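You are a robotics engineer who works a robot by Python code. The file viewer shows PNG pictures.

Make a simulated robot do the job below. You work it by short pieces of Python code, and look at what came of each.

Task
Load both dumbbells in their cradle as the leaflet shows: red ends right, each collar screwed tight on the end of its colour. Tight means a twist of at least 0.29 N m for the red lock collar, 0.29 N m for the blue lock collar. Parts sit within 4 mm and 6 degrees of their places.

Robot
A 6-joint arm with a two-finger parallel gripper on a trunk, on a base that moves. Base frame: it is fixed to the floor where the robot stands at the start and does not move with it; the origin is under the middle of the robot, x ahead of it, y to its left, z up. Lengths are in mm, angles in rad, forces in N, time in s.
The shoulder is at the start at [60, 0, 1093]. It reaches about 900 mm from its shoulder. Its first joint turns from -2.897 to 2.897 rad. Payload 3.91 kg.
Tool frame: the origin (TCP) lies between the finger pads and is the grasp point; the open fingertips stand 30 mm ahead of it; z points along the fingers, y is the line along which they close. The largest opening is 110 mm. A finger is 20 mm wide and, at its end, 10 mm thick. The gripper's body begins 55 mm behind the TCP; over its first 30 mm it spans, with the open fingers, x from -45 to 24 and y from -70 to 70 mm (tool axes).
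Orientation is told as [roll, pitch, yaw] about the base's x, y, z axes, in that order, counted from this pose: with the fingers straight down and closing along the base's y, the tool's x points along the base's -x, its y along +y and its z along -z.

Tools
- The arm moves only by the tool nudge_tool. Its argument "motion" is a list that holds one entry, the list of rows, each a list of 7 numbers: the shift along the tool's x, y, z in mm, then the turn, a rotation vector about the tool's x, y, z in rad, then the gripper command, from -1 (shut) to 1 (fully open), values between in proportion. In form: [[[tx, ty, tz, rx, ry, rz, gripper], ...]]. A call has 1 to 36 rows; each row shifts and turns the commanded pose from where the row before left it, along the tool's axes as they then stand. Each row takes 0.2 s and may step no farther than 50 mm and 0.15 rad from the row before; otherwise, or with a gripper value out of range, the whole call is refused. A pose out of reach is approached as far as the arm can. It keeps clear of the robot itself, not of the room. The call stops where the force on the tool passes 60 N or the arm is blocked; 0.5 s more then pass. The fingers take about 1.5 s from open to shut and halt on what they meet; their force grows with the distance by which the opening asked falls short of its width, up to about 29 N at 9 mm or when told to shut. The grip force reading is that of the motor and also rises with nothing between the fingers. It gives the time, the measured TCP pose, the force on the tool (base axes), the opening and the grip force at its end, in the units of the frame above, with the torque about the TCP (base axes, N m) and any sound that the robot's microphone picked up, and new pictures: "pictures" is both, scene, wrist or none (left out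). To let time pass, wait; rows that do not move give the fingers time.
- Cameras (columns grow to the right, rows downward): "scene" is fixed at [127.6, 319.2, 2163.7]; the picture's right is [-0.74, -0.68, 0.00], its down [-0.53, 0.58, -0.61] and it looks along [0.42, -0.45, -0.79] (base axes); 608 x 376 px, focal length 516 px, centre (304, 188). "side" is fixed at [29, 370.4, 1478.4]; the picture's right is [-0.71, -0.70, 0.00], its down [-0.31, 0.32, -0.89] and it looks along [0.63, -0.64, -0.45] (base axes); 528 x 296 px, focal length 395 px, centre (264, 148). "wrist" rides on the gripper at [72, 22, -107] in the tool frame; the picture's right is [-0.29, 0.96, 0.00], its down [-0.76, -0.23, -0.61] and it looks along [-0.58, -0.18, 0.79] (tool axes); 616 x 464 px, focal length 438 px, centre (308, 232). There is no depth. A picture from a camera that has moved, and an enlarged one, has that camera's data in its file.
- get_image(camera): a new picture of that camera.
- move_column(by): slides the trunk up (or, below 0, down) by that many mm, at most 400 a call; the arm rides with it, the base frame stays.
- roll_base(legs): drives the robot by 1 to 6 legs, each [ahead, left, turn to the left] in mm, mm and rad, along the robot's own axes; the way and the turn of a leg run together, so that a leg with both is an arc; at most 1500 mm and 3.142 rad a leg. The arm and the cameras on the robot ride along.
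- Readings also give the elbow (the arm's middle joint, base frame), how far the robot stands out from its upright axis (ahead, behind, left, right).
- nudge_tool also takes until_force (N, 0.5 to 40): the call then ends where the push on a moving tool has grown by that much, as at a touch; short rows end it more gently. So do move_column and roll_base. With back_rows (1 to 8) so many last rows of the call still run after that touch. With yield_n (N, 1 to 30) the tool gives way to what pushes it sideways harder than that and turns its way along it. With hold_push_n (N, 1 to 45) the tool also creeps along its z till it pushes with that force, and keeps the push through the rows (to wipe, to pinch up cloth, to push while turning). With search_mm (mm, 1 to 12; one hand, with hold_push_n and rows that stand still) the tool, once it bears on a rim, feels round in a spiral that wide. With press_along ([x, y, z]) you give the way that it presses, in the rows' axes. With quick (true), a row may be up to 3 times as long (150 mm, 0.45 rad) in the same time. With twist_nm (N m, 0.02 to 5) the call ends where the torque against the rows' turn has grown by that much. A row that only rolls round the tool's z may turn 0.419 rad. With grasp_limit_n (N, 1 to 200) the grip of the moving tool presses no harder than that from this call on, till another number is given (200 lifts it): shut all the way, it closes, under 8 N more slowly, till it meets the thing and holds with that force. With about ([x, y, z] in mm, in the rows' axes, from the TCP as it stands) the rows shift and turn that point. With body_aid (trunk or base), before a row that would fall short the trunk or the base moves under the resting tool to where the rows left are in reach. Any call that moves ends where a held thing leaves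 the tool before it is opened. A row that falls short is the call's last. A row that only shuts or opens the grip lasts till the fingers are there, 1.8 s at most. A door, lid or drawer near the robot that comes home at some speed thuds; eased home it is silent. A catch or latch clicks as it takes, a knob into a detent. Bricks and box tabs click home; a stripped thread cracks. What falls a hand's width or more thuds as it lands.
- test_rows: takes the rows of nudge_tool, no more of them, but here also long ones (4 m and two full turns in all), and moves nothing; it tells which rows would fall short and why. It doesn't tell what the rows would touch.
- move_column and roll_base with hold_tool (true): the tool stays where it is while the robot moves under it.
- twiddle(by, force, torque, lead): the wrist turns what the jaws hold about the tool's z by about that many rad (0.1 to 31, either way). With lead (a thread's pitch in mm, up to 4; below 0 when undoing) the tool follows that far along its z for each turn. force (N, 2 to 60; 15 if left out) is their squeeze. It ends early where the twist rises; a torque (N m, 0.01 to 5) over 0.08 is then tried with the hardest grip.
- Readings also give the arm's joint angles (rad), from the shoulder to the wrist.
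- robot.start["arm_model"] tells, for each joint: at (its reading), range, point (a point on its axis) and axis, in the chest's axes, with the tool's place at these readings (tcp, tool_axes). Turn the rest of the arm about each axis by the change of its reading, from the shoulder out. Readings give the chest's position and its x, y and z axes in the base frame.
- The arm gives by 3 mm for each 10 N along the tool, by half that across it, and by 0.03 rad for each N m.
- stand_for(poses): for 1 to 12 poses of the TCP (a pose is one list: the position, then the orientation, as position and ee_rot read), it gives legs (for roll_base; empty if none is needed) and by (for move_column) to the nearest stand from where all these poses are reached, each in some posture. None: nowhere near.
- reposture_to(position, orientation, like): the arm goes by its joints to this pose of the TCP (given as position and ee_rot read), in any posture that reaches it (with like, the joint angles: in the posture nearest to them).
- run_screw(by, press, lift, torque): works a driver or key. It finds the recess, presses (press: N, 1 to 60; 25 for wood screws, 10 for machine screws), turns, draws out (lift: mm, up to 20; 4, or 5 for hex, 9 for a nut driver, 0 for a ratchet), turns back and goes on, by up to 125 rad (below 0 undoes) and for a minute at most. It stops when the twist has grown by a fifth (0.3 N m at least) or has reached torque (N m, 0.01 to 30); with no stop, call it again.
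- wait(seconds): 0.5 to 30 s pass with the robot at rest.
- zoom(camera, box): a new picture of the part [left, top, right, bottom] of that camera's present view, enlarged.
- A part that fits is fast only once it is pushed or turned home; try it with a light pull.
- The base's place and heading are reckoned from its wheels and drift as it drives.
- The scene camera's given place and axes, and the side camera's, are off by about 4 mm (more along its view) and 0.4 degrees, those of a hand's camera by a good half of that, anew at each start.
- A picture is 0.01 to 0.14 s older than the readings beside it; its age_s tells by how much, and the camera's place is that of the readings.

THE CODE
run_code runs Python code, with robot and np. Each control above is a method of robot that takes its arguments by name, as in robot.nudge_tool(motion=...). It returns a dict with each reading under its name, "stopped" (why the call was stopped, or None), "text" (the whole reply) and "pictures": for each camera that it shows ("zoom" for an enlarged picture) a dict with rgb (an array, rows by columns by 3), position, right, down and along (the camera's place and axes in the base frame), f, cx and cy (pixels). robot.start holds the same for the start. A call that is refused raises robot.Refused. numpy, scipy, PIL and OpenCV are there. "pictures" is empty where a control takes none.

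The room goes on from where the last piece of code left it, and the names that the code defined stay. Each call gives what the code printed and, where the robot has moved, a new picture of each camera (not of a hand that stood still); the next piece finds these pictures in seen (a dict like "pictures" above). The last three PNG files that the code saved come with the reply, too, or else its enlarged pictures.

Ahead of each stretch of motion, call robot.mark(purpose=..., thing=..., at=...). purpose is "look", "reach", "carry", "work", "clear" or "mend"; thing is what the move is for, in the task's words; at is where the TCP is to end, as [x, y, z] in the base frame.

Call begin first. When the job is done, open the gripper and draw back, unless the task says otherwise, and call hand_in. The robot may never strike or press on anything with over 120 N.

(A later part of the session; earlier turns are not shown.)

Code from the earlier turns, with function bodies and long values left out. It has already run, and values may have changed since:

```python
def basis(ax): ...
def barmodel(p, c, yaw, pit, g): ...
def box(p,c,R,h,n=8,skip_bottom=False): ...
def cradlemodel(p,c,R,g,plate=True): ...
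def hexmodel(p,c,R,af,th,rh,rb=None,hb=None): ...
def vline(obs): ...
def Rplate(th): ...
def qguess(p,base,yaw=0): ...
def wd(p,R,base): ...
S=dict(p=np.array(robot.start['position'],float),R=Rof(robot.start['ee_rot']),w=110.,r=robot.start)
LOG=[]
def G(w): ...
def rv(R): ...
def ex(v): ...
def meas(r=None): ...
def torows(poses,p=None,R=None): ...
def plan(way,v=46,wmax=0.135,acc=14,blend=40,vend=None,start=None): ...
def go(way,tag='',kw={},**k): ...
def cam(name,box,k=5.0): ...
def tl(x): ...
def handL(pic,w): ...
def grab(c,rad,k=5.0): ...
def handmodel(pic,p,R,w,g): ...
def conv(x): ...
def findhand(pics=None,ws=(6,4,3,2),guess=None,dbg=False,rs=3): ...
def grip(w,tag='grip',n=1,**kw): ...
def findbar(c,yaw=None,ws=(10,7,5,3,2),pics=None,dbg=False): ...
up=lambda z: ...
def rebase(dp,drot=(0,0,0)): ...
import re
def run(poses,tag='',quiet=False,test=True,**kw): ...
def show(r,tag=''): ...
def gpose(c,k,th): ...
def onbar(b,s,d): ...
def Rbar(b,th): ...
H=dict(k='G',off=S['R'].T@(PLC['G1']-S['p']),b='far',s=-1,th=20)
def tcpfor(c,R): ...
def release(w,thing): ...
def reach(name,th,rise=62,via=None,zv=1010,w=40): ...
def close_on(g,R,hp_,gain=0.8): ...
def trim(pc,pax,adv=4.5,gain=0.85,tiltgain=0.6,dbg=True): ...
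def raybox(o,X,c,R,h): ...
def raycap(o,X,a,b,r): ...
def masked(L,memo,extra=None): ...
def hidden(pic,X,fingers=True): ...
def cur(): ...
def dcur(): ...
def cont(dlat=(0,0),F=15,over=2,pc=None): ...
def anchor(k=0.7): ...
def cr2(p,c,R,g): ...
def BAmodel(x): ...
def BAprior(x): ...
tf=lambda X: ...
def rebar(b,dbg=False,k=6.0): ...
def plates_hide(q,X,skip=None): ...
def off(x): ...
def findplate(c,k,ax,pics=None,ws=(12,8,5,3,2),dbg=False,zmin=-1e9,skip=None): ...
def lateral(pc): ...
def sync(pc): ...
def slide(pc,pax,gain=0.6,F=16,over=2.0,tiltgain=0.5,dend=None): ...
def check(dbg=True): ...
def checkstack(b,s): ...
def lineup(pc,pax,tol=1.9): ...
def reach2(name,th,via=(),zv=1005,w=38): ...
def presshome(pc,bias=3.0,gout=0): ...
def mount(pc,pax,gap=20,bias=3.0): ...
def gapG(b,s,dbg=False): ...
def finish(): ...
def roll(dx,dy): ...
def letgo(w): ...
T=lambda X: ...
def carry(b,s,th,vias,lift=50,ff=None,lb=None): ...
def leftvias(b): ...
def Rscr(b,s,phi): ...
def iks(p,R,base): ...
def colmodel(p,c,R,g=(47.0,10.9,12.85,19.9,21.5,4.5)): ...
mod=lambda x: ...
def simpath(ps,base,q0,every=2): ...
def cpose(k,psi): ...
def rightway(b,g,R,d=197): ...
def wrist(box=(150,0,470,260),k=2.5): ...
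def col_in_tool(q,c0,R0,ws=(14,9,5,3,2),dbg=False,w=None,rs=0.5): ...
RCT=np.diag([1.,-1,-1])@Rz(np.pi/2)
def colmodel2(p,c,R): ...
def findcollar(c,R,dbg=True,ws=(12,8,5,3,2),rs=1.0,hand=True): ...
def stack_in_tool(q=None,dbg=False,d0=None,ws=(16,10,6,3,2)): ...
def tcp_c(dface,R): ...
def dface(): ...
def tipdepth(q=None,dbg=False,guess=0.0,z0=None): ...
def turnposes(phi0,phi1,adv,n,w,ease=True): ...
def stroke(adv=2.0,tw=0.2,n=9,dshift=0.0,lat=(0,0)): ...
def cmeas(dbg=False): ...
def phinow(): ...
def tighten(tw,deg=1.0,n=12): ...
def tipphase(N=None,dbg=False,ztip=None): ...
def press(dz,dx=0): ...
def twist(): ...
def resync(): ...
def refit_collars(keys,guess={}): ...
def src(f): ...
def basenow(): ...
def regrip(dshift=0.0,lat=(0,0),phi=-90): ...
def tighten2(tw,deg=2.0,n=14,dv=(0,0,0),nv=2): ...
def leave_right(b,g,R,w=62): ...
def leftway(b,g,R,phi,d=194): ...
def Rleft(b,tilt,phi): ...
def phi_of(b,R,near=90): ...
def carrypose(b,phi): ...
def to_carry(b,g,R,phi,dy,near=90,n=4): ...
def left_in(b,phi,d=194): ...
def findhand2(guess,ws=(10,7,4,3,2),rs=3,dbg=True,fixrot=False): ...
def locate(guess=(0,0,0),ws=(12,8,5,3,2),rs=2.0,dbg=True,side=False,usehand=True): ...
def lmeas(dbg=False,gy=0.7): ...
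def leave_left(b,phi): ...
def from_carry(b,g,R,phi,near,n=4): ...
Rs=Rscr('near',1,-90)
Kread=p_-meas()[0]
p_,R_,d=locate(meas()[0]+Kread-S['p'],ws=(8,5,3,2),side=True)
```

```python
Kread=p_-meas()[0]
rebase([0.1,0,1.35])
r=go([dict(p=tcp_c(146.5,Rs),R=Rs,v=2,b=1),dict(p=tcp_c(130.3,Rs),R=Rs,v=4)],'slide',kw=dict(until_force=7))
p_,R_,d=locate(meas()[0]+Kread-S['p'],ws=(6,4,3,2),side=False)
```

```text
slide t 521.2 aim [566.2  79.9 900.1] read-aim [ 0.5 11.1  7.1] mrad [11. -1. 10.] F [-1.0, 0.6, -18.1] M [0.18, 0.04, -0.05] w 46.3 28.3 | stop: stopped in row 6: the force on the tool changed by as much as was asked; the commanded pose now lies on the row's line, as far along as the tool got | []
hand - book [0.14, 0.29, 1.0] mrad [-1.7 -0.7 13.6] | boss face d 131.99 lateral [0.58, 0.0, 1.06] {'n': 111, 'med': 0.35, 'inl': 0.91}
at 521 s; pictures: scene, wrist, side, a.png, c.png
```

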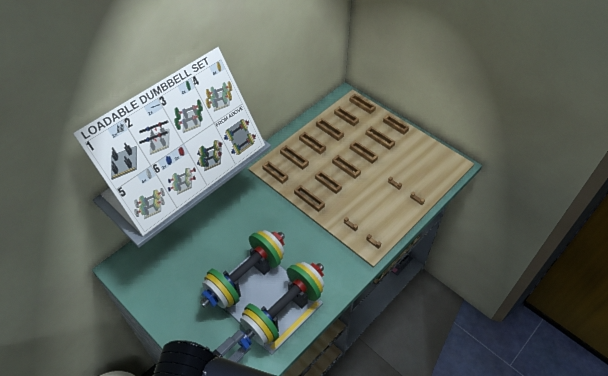

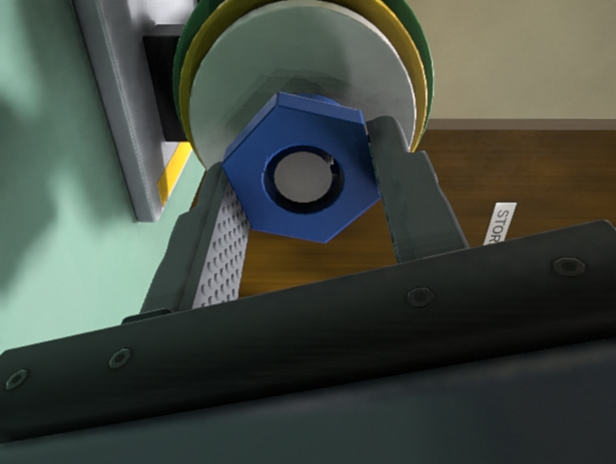

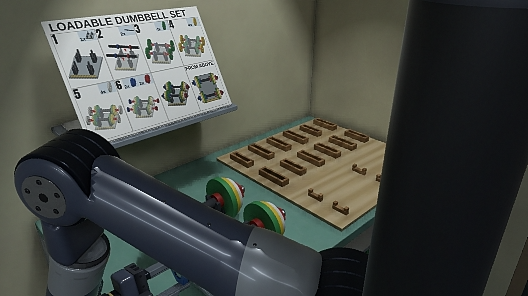

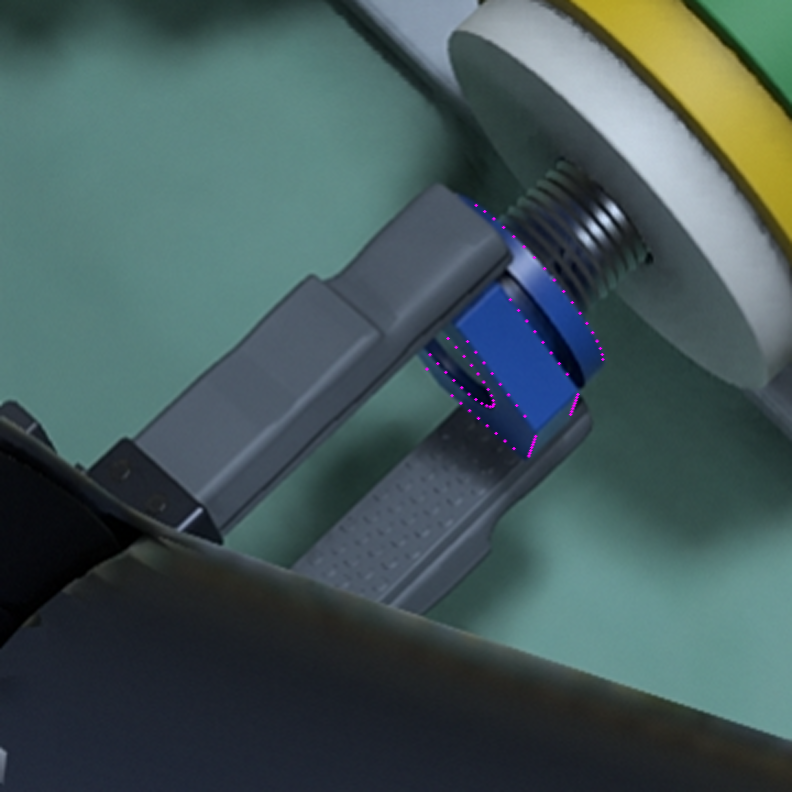

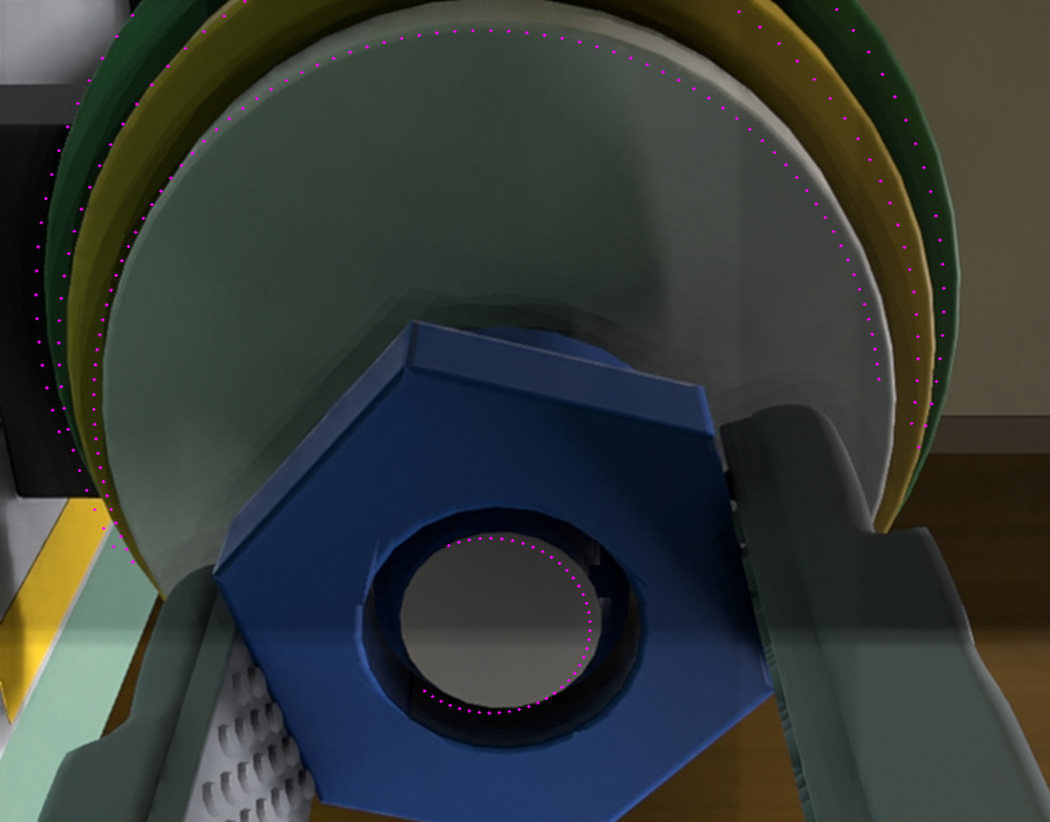

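```python
for t,x in LOG[-16:]:
    L=x.split('\n');print(t,'|',' '.join(l for l in L if re.match('position|force|chest|joint angles',l)))
print(LOG[-1][1])
```

```text
regrip | position: [718.0, 69.4, 905.7] force: [-0.7, -2.0, 2.8] joint angles: [-0.365, 1.41, 0.0, 1.056, -1.279, 1.803, -0.408] chest position: [155.4, 84.8, 1097.5] chest axes: [[1.0, -0.0076, -0.0014], [0.0076, 1.0, 0.0001], [0.0014, -0.0001, 1.0]]
turn | position: [720.2, 68.4, 905.1] force: [-3.4, -0.1, -0.2] joint angles: [-0.361, 1.412, 0.0, 1.052, -1.278, 1.806, 0.569] chest position: [155.5, 85.0, 1097.4] chest axes: [[1.0, -0.0075, -0.0016], [0.0075, 1.0, 0.0], [0.0016, 0.0, 1.0]]
press down | position: [720.1, 68.4, 905.0] force: [1.9, -1.0, 13.6] joint angles: [-0.361, 1.414, 0.0, 1.051, -1.278, 1.808, 0.572] chest position: [155.1, 84.9, 1097.6] chest axes: [[1.0, -0.0075, -0.0011], [0.0075, 1.0, 0.0], [0.0011, 0.0, 1.0]]
tighten | position: [720.5, 68.2, 904.9] force: [-0.1, -1.5, 0.9] joint angles: [-0.361, 1.414, 0.0, 1.052, -1.283, 1.808, 0.784] chest position: [155.5, 85.0, 1097.2] chest axes: [[1.0, -0.0073, -0.0016], [0.0073, 1.0, 0.0], [0.0016, 0.0, 1.0]]
open | position: [718.5, 68.2, 904.4] force: [0.5, 0.1, 0.1] joint angles: [-0.361, 1.414, 0.0, 1.054, -1.283, 1.808, 0.784] chest position: [155.6, 85.0, 1097.4] chest axes: [[1.0, -0.0074, -0.0016], [0.0074, 1.0, 0.0], [0.0016, 0.0, 1.0]]
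back and up | position: [720.8, 148.7, 1049.4] force: [-0.5, -0.8, 0.6] joint angles: [-0.475, 1.021, 0.0, 1.07, -1.014, 1.785, 0.73] chest position: [155.4, 85.1, 1097.5] chest axes: [[1.0, -0.0075, -0.0015], [0.0075, 1.0, -0.0001], [0.0015, 0.0001, 1.0]]
roll | position: [712.2, -388.5, 1050.6] force: [-0.5, 0.4, -0.1] joint angles: [-0.461, 1.063, 0.0, 1.007, -1.025, 1.792, 0.691] chest position: [131.8, -456.0, 1093.9] chest axes: [[0.9999, 0.0025, 0.0149], [-0.0025, 1.0, -0.0012], [-0.0149, 0.0012, 0.9999]]
to b2 | position: [729.5, -818.4, 898.5] force: [-0.2, -0.1, 0.2] joint angles: [0.595, 1.272, 0.0, 0.62, -0.009, 1.265, 0.559] chest position: [132.9, -457.3, 1095.0] chest axes: [[0.9999, 0.0026, 0.0147], [-0.0026, 1.0, 0.0005], [-0.0147, -0.0006, 0.9999]]
down | position: [730.5, -820.4, 864.2] force: [-0.1, -0.3, -0.8] joint angles: [0.597, 1.337, 0.0, 0.597, -0.009, 1.222, 0.557] chest position: [132.8, -457.3, 1095.0] chest axes: [[0.9999, 0.0026, 0.0148], [-0.0026, 1.0, 0.0005], [-0.0148, -0.0006, 0.9999]]
grip | position: [731.4, -820.8, 865.4] force: [-1.4, -1.9, 1.6] joint angles: [0.597, 1.333, 0.0, 0.602, -0.01, 1.218, 0.557] chest position: [132.6, -457.4, 1095.0] chest axes: [[0.9999, 0.0024, 0.0149], [-0.0024, 1.0, 0.0006], [-0.0149, -0.0006, 0.9999]]
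carry | position: [573.4, -368.9, 1049.4] force: [-0.2, 0.0, -0.3] joint angles: [-0.621, 0.836, 0.0, 1.473, -0.857, 1.77, -1.471] chest position: [132.5, -457.3, 1094.1] chest axes: [[0.9999, 0.0026, 0.0152], [-0.0025, 1.0, -0.0011], [-0.0152, 0.0011, 0.9999]]
roll | position: [562.2, 164.2, 1054.8] force: [-0.1, 0.2, -1.7] joint angles: [-0.641, 0.796, 0.0, 1.515, -0.845, 1.773, -1.445] chest position: [138.2, 64.3, 1096.2] chest axes: [[0.9995, 0.0305, 0.0009], [-0.0305, 0.9995, 0.0004], [-0.0008, -0.0004, 1.0]]
down to the bar | position: [566.0, 118.1, 913.2] force: [0.5, 0.5, -1.2] joint angles: [-0.572, 1.278, 0.0, 1.436, -0.981, 1.812, -2.21] chest position: [138.3, 63.9, 1096.2] chest axes: [[0.9995, 0.0302, 0.0008], [-0.0302, 0.9995, 0.0004], [-0.0008, -0.0005, 1.0]]
line up | position: [565.1, 113.8, 903.4] force: [0.1, -0.3, -1.3] joint angles: [-0.571, 1.304, 0.0, 1.433, -0.99, 1.803, -2.19] chest position: [138.3, 63.9, 1096.2] chest axes: [[0.9995, 0.0302, 0.0008], [-0.0302, 0.9995, 0.0004], [-0.0008, -0.0004, 1.0]]
slide | position: [566.9, 107.9, 908.1] force: [0.6, 0.9, -3.4] joint angles: [-0.557, 1.283, 0.0, 1.456, -1.007, 1.785, -2.199] chest position: [138.4, 64.0, 1096.2] chest axes: [[0.9995, 0.0301, 0.0007], [-0.0301, 0.9995, 0.0004], [-0.0007, -0.0004, 1.0]]
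slide | position: [566.7, 91.0, 907.2] force: [-1.0, 0.6, -18.1] joint angles: [-0.527, 1.276, 0.0, 1.491, -1.03, 1.759, -2.183] chest position: [137.6, 63.4, 1097.4] chest axes: [[0.9995, 0.03, 0.0003], [-0.03, 0.9995, 0.0006], [-0.0003, -0.0006, 1.0]]
time_s: 521.2
position: [566.7, 91.0, 907.2]
ee_rot: [1.559, -0.291, 3.131]
force: [-1.0, 0.6, -18.1]
moment: [0.18, 0.04, -0.05]
grip_width: 46.3
grasp_force: 28.3
joint angles: [-0.527, 1.276, 0.0, 1.491, -1.03, 1.759, -2.183]
elbow: [484.1, 248.8, 1227.2]
joints allow a turn about the tool's z of: [5.061, -0.698]
trunk travel left (down, up): [-533.0, 57.0]
robot x, y, heading: [141.5, 66.2, 0.028]
stands out: [534.0, 296.0, 296.0, 296.0]
chest position: [137.6, 63.4, 1097.4]
chest axes: [[0.9995, 0.03, 0.0003], [-0.03, 0.9995, 0.0006], [-0.0003, -0.0006, 1.0]]
stopped in row 6: the force on the tool changed by as much as was asked; the commanded pose now lies on the row's line, as far along as the tool got
at 521 s; pictures: none, as the robot has not moved
```

```python
rebase([0,0,2.5])
pt=tcp_c(dface(),Rs)
r=run([(S['p']+(pt-S['p'])*0.6,Rs,0),(pt,Rs,0)],'ease',test=False)
p_,R_,d=locate(meas()[0]+Kread-S['p']+[0,0,-0.5],ws=(6,4,3,2),side=False)
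```

```text
ease t 521.7 aim [566.2  79.9 900.1] read-aim [-0.1 11.8  5.4] mrad [ 8. -1. 11.] F [1.1, 0.6, -12.4] M [0.02, 0.01, 0.01] w 46.3 28.7 | stop: None | []
hand - book [-0.13, 0.34, 0.08] mrad [1.7 0.  1.1] | boss face d 132.0 lateral [-0.1, -0.0, 0.02] {'n': 226, 'med': 0.32, 'inl': 0.96}
at 522 s; pictures: scene, wrist, side, a.png, c.png
```

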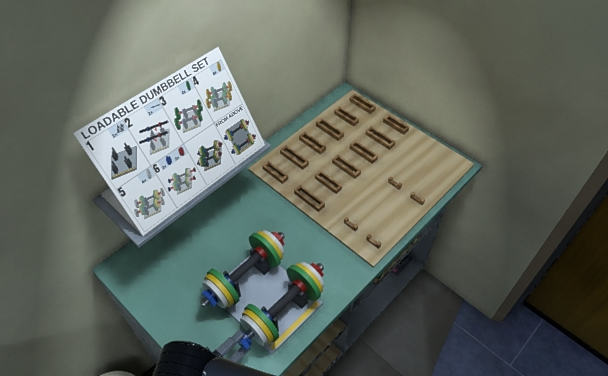

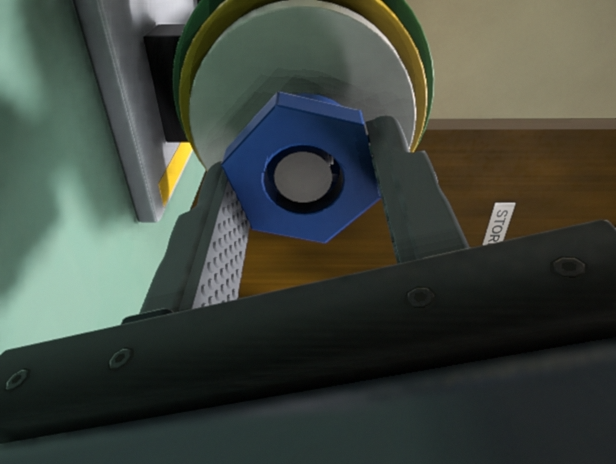

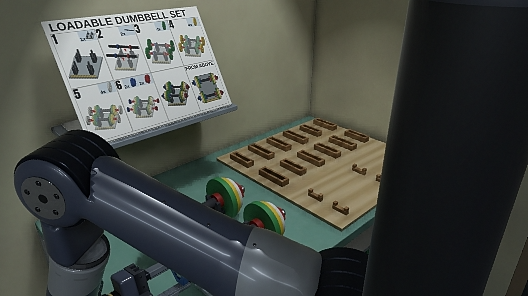

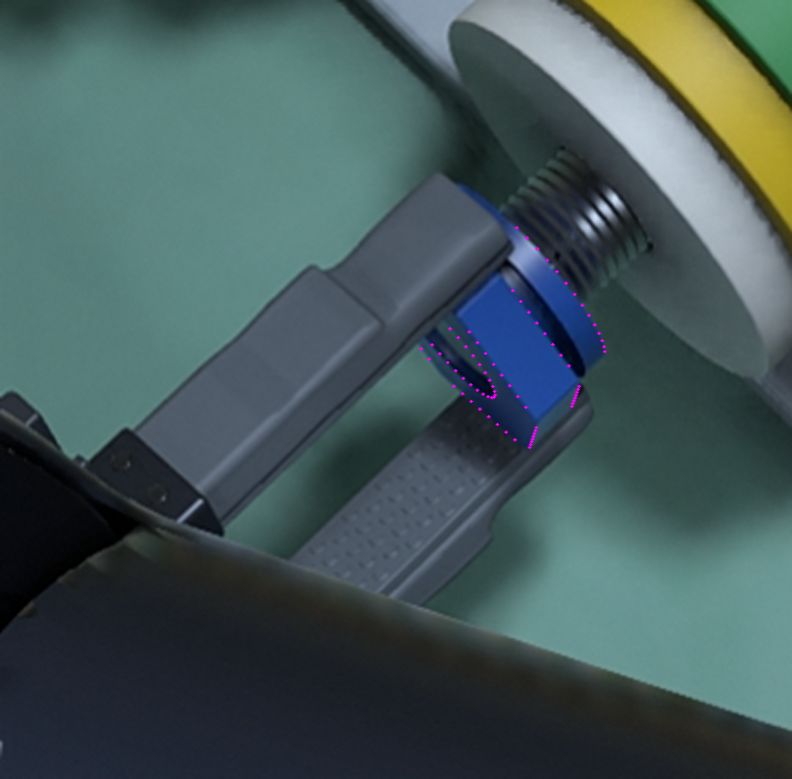

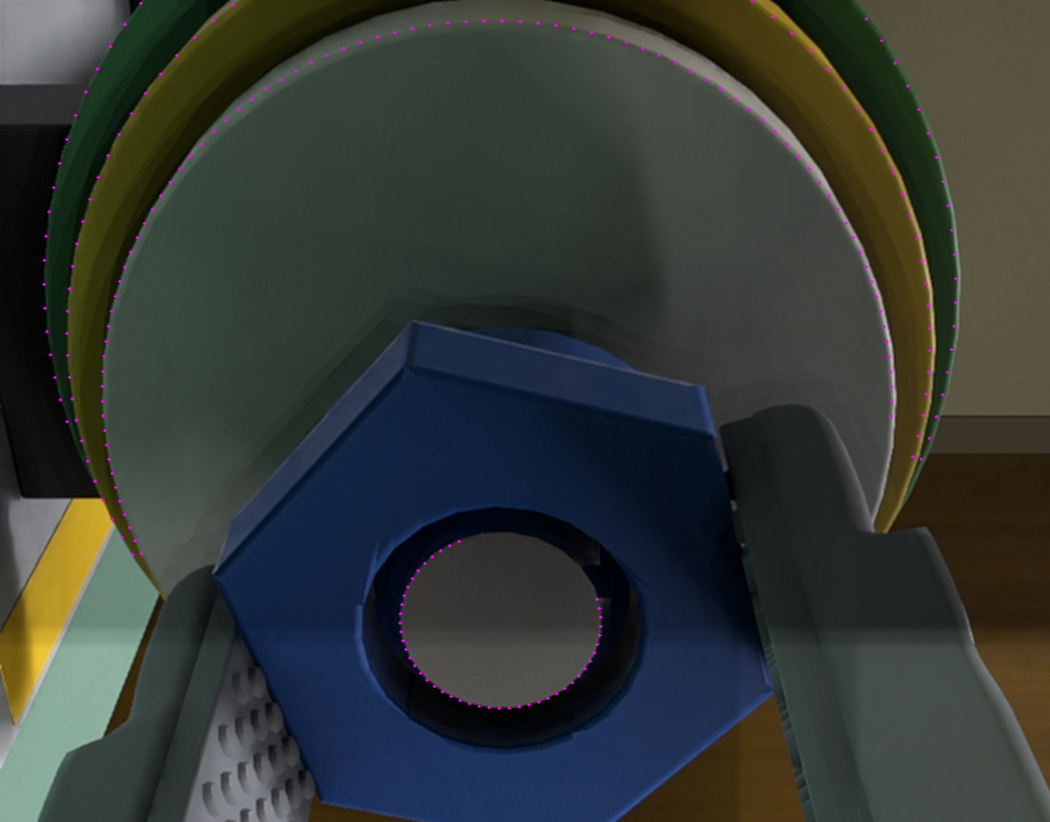

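```python
robot.mark(purpose='work',thing='blue lock collar',at=[float(v) for v in tcp_c(111.5,Rs)])
pt=S['p'].copy();ps=turnposes(-90,90,2.5,12,0);ps=[(p+Rs[:,2]*0.9,R_,w) for p,R_,w in ps]
rebase([-0.3,0,2.2])
r=run(ps,'turn',twist_nm=0.25)
d=lmeas(True,gy=1.1);print('book',dface(),'twist',twist())
```

```text
Traceback (most recent call last):
  File "code147", line 4, in <module>
    r=run(ps,'turn',twist_nm=0.25)
  File "code27", line 10, in run
    r=robot.nudge_tool(motion=[rows],**kw);S['r']=r;LOG.append((tag,r['text']))
Refused: row 1 steps farther than a row can; nothing moved
at 522 s; pictures: scene, wrist, side
```

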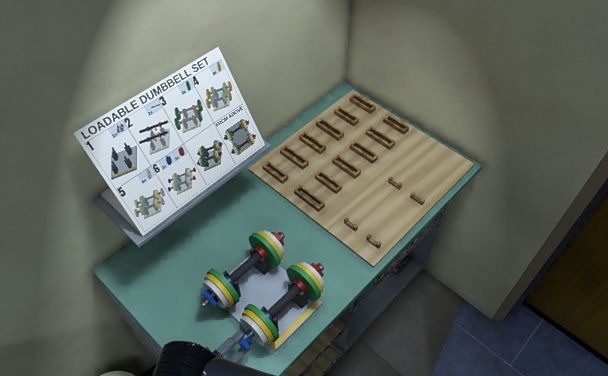

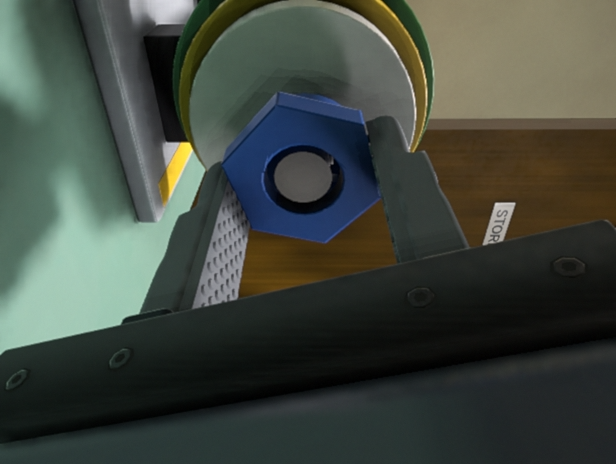

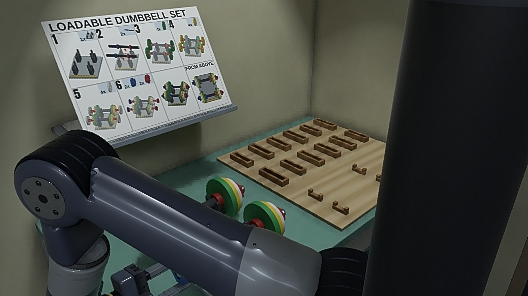

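```python
first=((pt+Rs[:,2]*0.9+ps[0][0])/2,Rs@ex(0.5*rv(Rs.T@ps[0][1])),0)
r=run([first]+ps,'turn',twist_nm=0.25)
d=lmeas(True,gy=1.1);print('book',dface(),'twist',twist())
```

```text
turn t 524.7 aim [571.6  76.4 898.8] read-aim [-0.4 12.5  5. ] mrad [-6. -2.  6.] F [-2.4, 2.3, 14.5] M [-0.03, 0.08, -0.3] w 46.3 29.1 | stop: None | []
hand - book [0.19, 1.17, -0.11] mrad [-8.1  0.4  5.6] | boss face d 129.42 lateral [0.35, 0.0, 0.16] {'n': 231, 'med': 0.26, 'inl': 0.97}
book 128.2547782552433 twist 0.07925312261691526
at 525 s; pictures: scene, wrist, side, a.png, c.png
```

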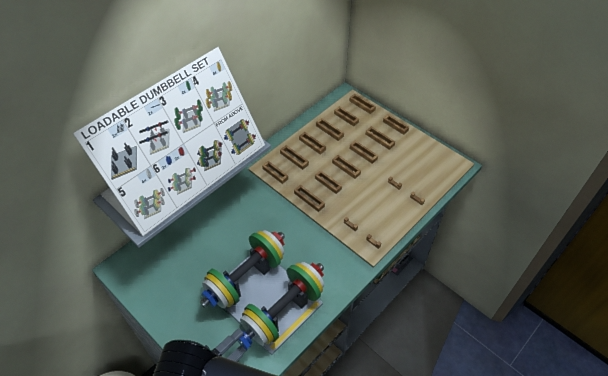

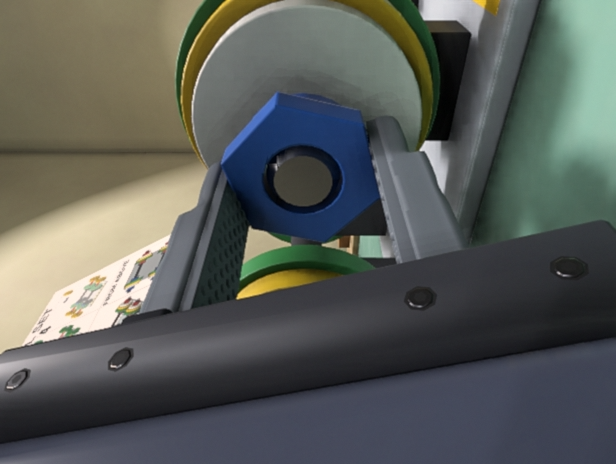

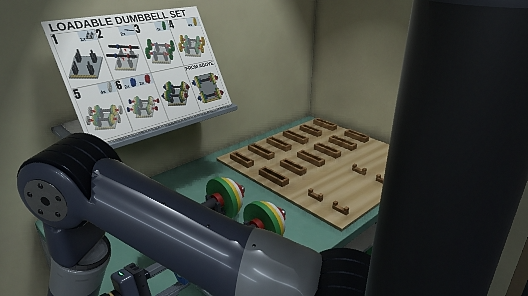

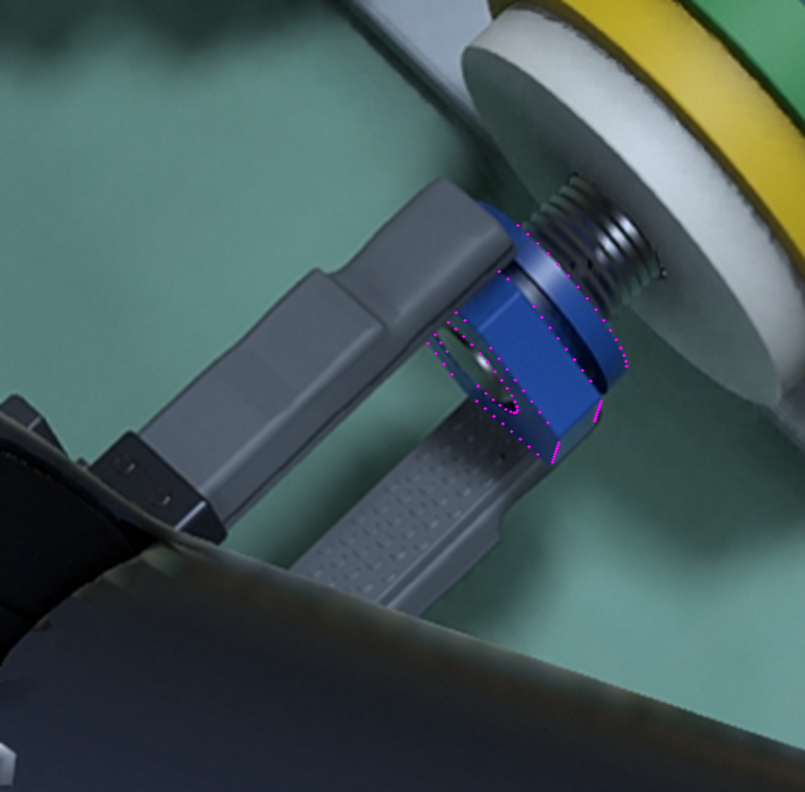

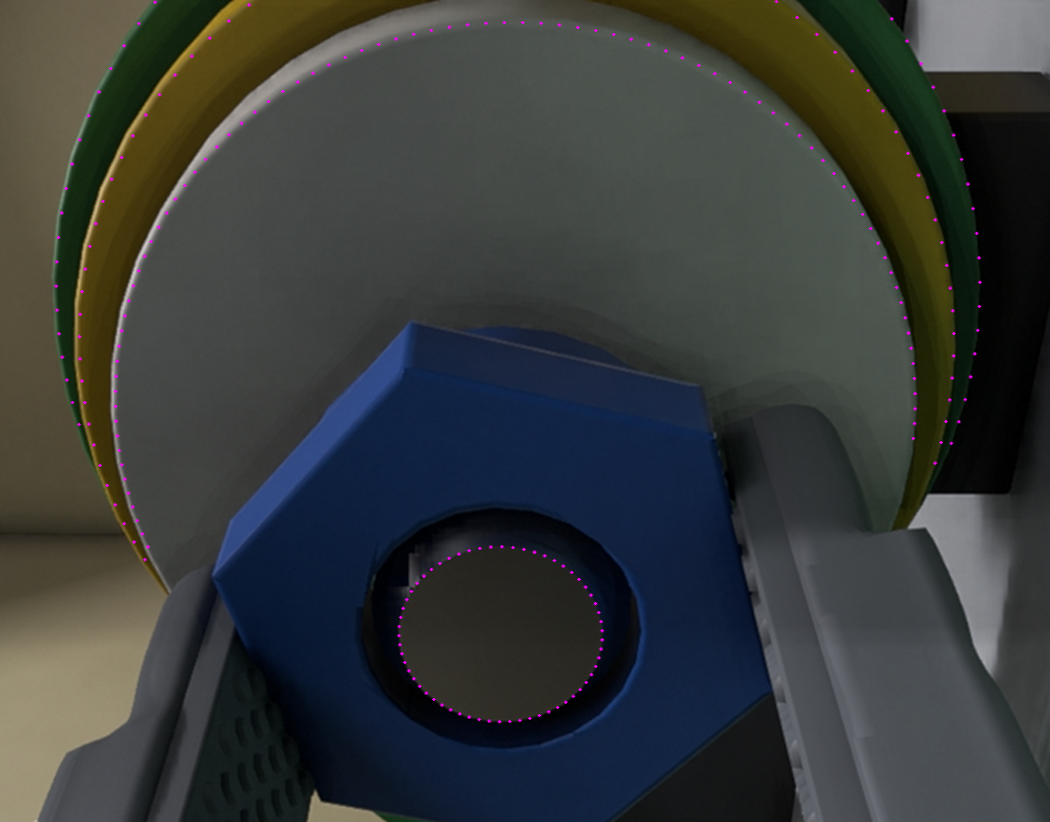

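```python
r=regrip(dshift=0.7,lat=(-0.4,3.6))
q=wrist();ct2,_=col_in_tool(q,np.array([0,0,14.0]),RCT)
if np.abs(r['force']).max()<8:
    r=run(turnposes(-90,90,2.5,9,0),'turn',test=False,twist_nm=0.2)
    H['ct']=np.array([0,0,H['ct'][2]])
    d=lmeas(True,gy=0.7);print('book',dface(),'twist',twist())
```

```text
regrip t 528.5 aim [568.5  77.1 903. ] read-aim [ 1.6 11.5  1.8] mrad [13.  1.  9.] F [-3.1, 1.2, -2.8] M [0.16, -0.02, -0.07] w 46.3 29.0 | stop: None | []
collar in tool [0.79, 0.32, 13.88] mrad [-1.  -8.1  5.4] {'n': 70, 'med': 0.19, 'inl': 0.96}
turn t 530.9 aim [568.4  74.6 903. ] read-aim [ 1.8 12.1  3. ] mrad [ 9. -3. 14.] F [-1.7, 0.1, -11.9] M [-0.05, 0.04, 0.11] w 46.3 28.4 | stop: None | []
hand - book [0.76, 0.54, -3.19] mrad [ 4.8 -0.1 16.9] | boss face d 127.01 lateral [0.91, 0.0, 0.25] {'n': 203, 'med': 0.23, 'inl': 0.98}
book 126.45494183682621 twist 0.03878235799648022
at 531 s; pictures: scene, wrist, side, a.png, c.png
```

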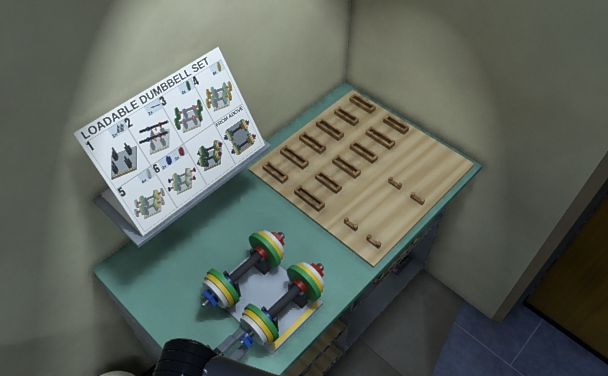

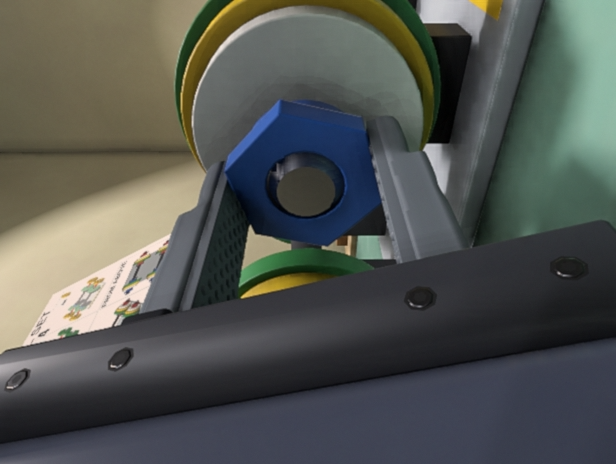

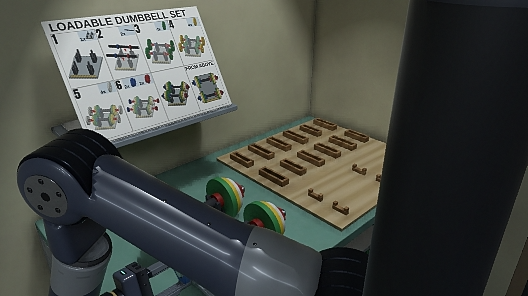

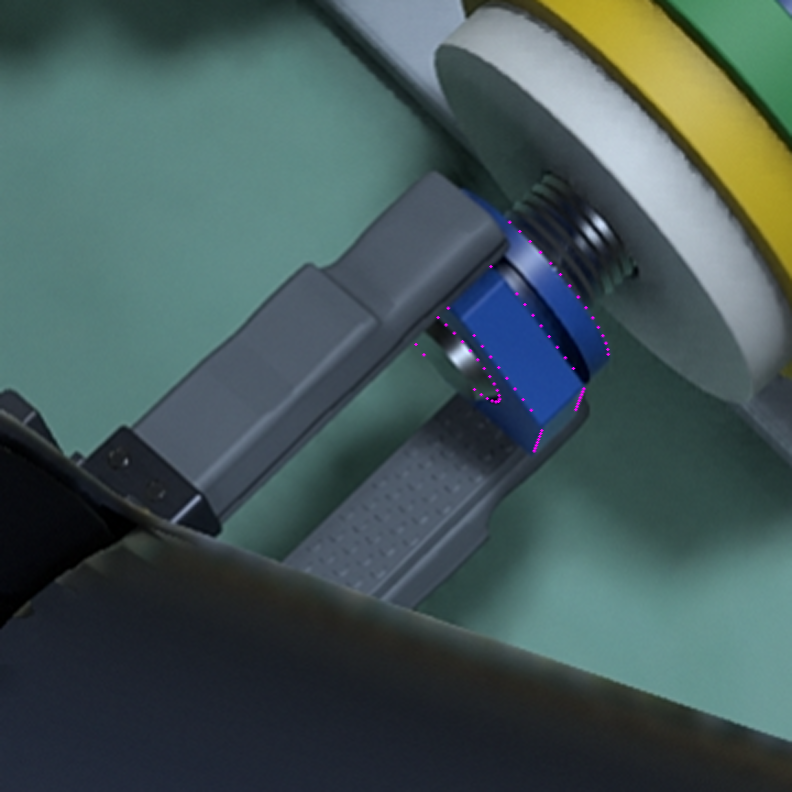

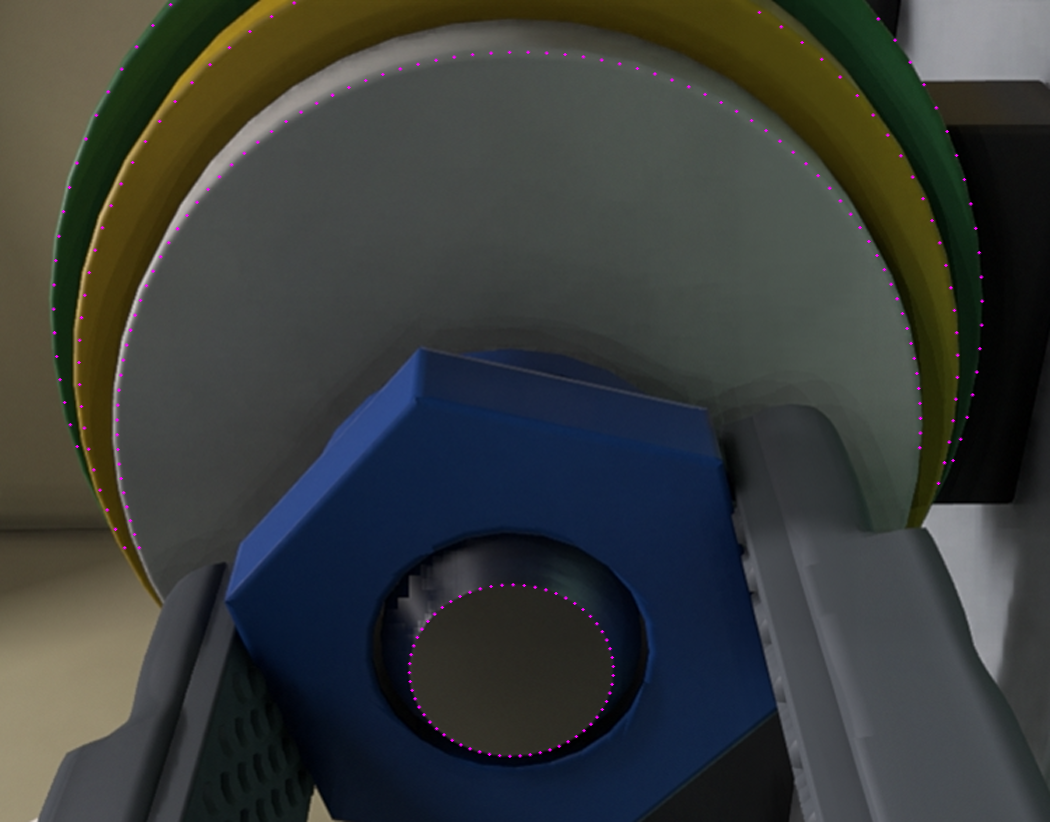

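```python
for i in range(3):
    r=stroke(2.5,lat=(-0.2,-1.9) if i==0 else (0,0))
    d=lmeas(i==2);print('   book',round(dface(),2),'twist',round(twist(),3))
    if r['stopped'] or np.abs(r['force']).max()>13: break
```

```text
regrip t 534.7 aim [568.2  74.7 901.1] read-aim [-0.2 12.5  3.7] mrad [10.  1.  8.] F [-2.4, 1.1, -5.3] M [-0.01, -0.01, -0.11] w 46.3 29.2 | stop: None | []
turn t 536.9 aim [568.1  72.2 901.1] read-aim [ 0.6 11.3  3.1] mrad [ 5. -3. 16.] F [1.0, 1.0, -7.2] M [-0.14, 0.05, 0.23] w 46.3 28.9 | stop: None | []
hand - book [1.57, 0.68, -1.55] mrad [ 1.   0.1 16.3] | boss face d 124.67 lateral [1.5, 0.0, 0.12] {'n': 180, 'med': 0.27, 'inl': 0.93}
   book 123.96 twist 0.047
regrip t 540.8 aim [568.1  72.2 901.1] read-aim [-0.  10.2  4.5] mrad [ 9. -2.  8.] F [-3.2, 1.3, 0.7] M [-0.07, -0.01, 0.04] w 46.3 29.0 | stop: None | []
turn t 543.0 aim [568.1  69.7 901.1] read-aim [1.  9.8 2.3] mrad [-0. -1. 16.] F [0.4, -2.2, -4.9] M [-0.22, 0.06, 0.2] w 46.3 28.6 | stop: None | []
hand - book [0.89, 0.63, -1.59] mrad [ 3.3  0.  20.2] | boss face d 122.11 lateral [0.95, 0.0, 0.0] {'n': 177, 'med': 0.41, 'inl': 0.94}
   book 121.46 twist 0.055
regrip t 546.9 aim [568.1  69.7 901.1] read-aim [ 1.  11.1  3.9] mrad [ 9. -2. 13.] F [-1.2, -1.4, -1.0] M [0.13, 0.01, 0.02] w 46.3 28.7 | stop: None | []
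turn t 549.1 aim [568.   67.2 901.1] read-aim [ 0.8 12.4  2.4] mrad [ 2.  2. 13.] F [-3.4, 1.9, -3.1] M [-0.25, 0.02, 0.01] w 46.3 28.8 | stop: None | []
hand - book [0.6, 0.92, -1.44] mrad [ 2.6  0.3 12.9] | boss face d 119.89 lateral [0.41, 0.0, 0.18] {'n': 185, 'med': 0.36, 'inl': 0.96}
   book 118.96 twist 0.014
at 549 s; pictures: scene, wrist, side, a.png, c.png
```

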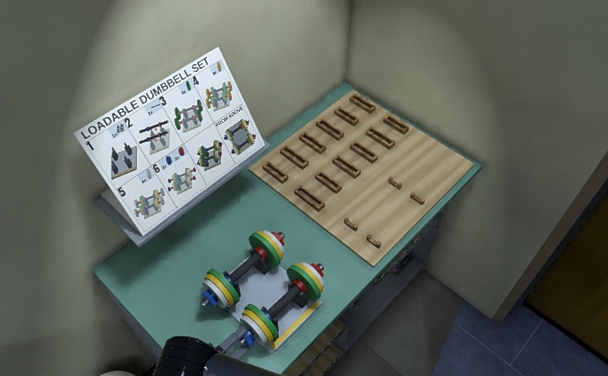

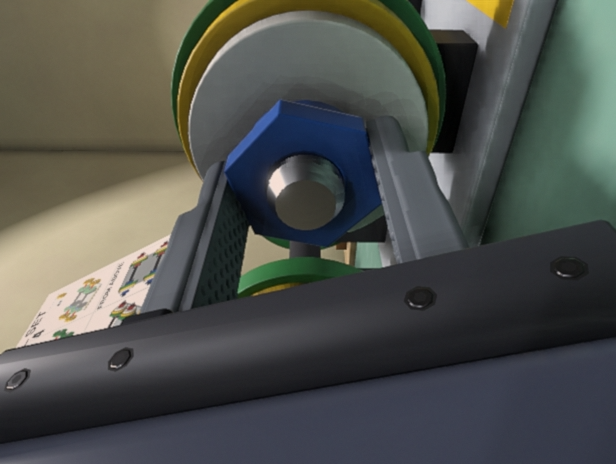

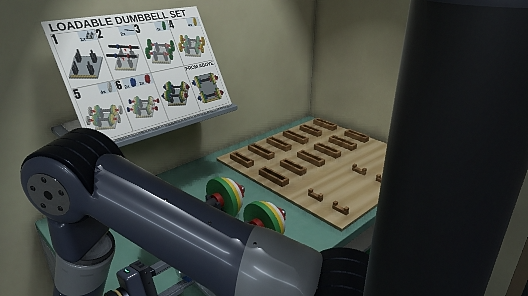

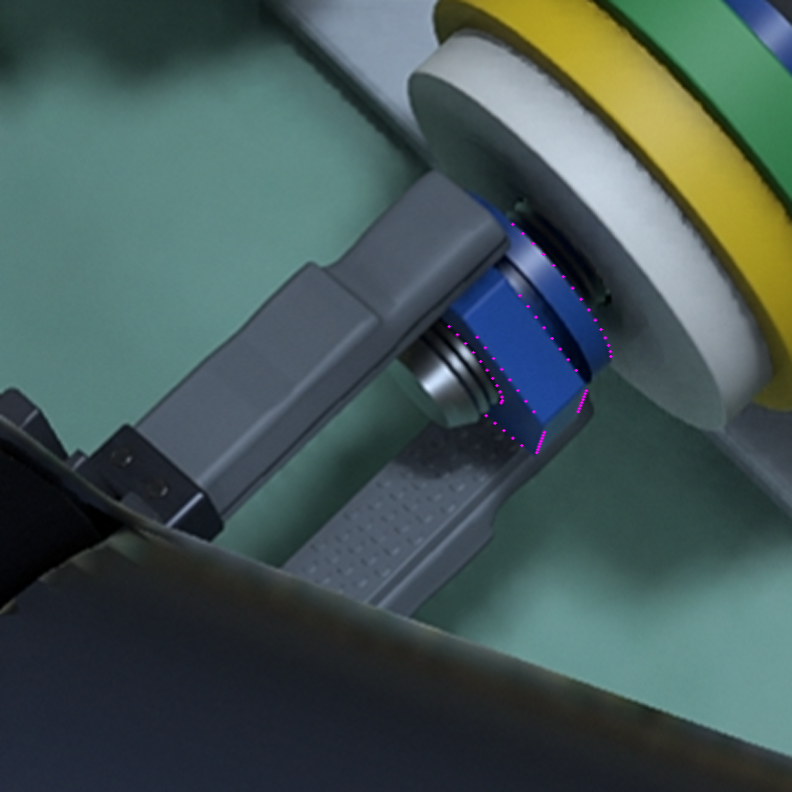

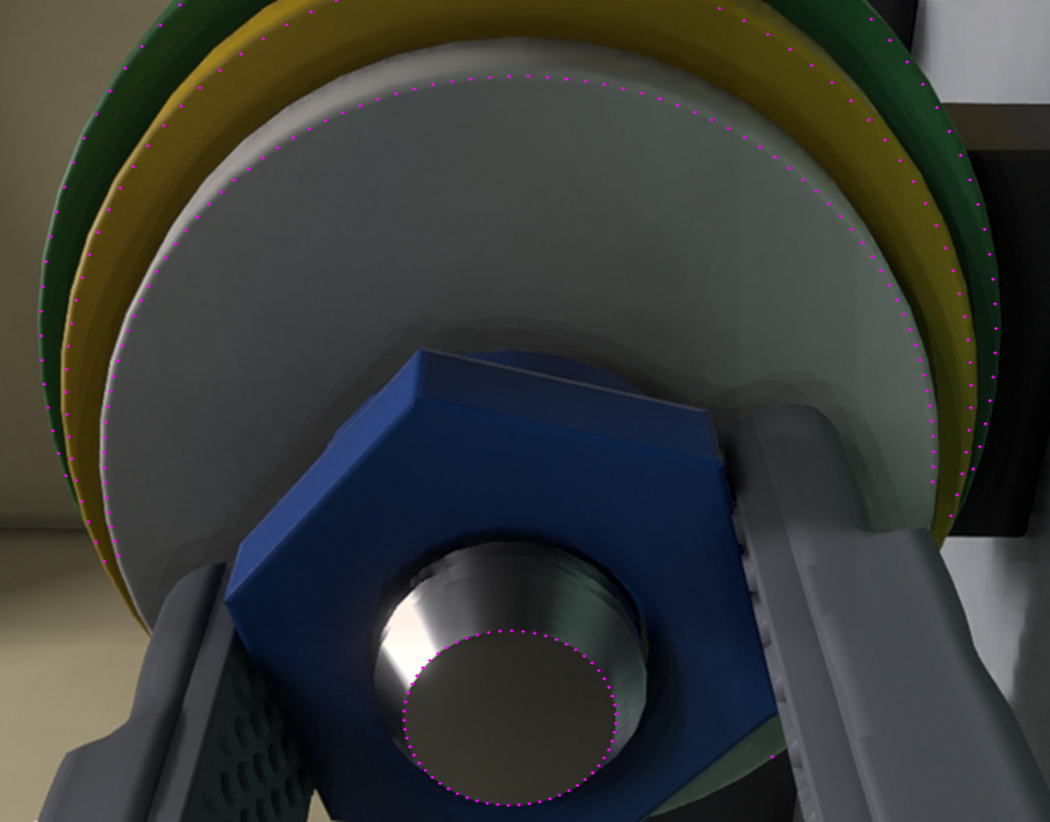

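```python
ok=True
for i in range(2):
    r=stroke(2.5,lat=(-0.3,-0.5) if i==0 else (0,0))
    d=lmeas(False);print('   book',round(dface(),2),'twist',round(twist(),3))
    if r['stopped'] or np.abs(r['force']).max()>13: ok=False;break
if ok:
    r=regrip();TYP=meas()[0]-S['p'];print('TYP',TYP)
    r=run(turnposes(-90,84,2.42,12,0),'turn',test=False,twist_nm=0.25)
    d=lmeas(True);print('   book',round(dface(),2),'twist',round(twist(),3))
```

```text
regrip t 552.9 aim [567.7  67.2 900.6] read-aim [ 0.6 12.3  3.1] mrad [ 8.  3. 11.] F [-0.9, -0.1, -2.9] M [-0.02, 0.02, 0.03] w 46.3 28.5 | stop: None | []
turn t 555.1 aim [567.7  64.7 900.6] read-aim [ 1.5 11.   4.3] mrad [ 2.  1. 14.] F [-1.1, -1.2, -5.3] M [-0.33, 0.05, 0.04] w 46.3 28.9 | stop: None | []
hand - book [0.83, 0.89, -0.94] mrad [ 3.4  0.3 15. ] | boss face d 117.37 lateral [0.41, 0.0, 0.15] {'n': 174, 'med': 0.38, 'inl': 0.91}
   book 116.46 twist 0.042
regrip t 559.0 aim [567.7  64.7 900.6] read-aim [ 1.2 10.8  4.4] mrad [ 8.  1. 10.] F [-0.6, -1.2, -0.8] M [0.0, 0.0, 0.0] w 46.3 28.7 | stop: None | []
turn t 561.3 aim [567.6  62.2 900.6] read-aim [ 0.9 10.9  3.8] mrad [ 1. -2. 14.] F [-0.9, -0.8, -4.8] M [-0.15, 0.04, -0.01] w 46.3 28.9 | stop: None | []
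hand - book [0.57, 0.88, -0.92] mrad [ 2.9 -0.2 16.3] | boss face d 114.85 lateral [0.2, 0.0, 0.18] {'n': 177, 'med': 0.41, 'inl': 0.89}
   book 113.96 twist 0.036
regrip t 565.1 aim [567.6  62.2 900.6] read-aim [ 0.7 12.2  4.2] mrad [11. -3.  9.] F [-0.8, 0.0, -1.9] M [0.12, 0.03, 0.0] w 46.3 28.8 | stop: None | []
TYP [ 0.7 12.2  4.2]
turn t 567.9 aim [567.5  59.7 900.6] read-aim [ 1.7 11.8  4.8] mrad [ 1. -0. 16.] F [-2.2, 1.3, 0.0] M [-0.31, 0.05, -0.04] w 46.3 28.7 | stop: None | []
hand - book [1.47, 0.76, -1.13] mrad [-0.8 -0.4  6.2] | boss face d 112.33 lateral [0.76, 0.0, 0.09] {'n': 155, 'med': 0.45, 'inl': 0.88}
   book 111.54 twist 0.043
at 568 s; pictures: scene, wrist, side, a.png, c.png
```

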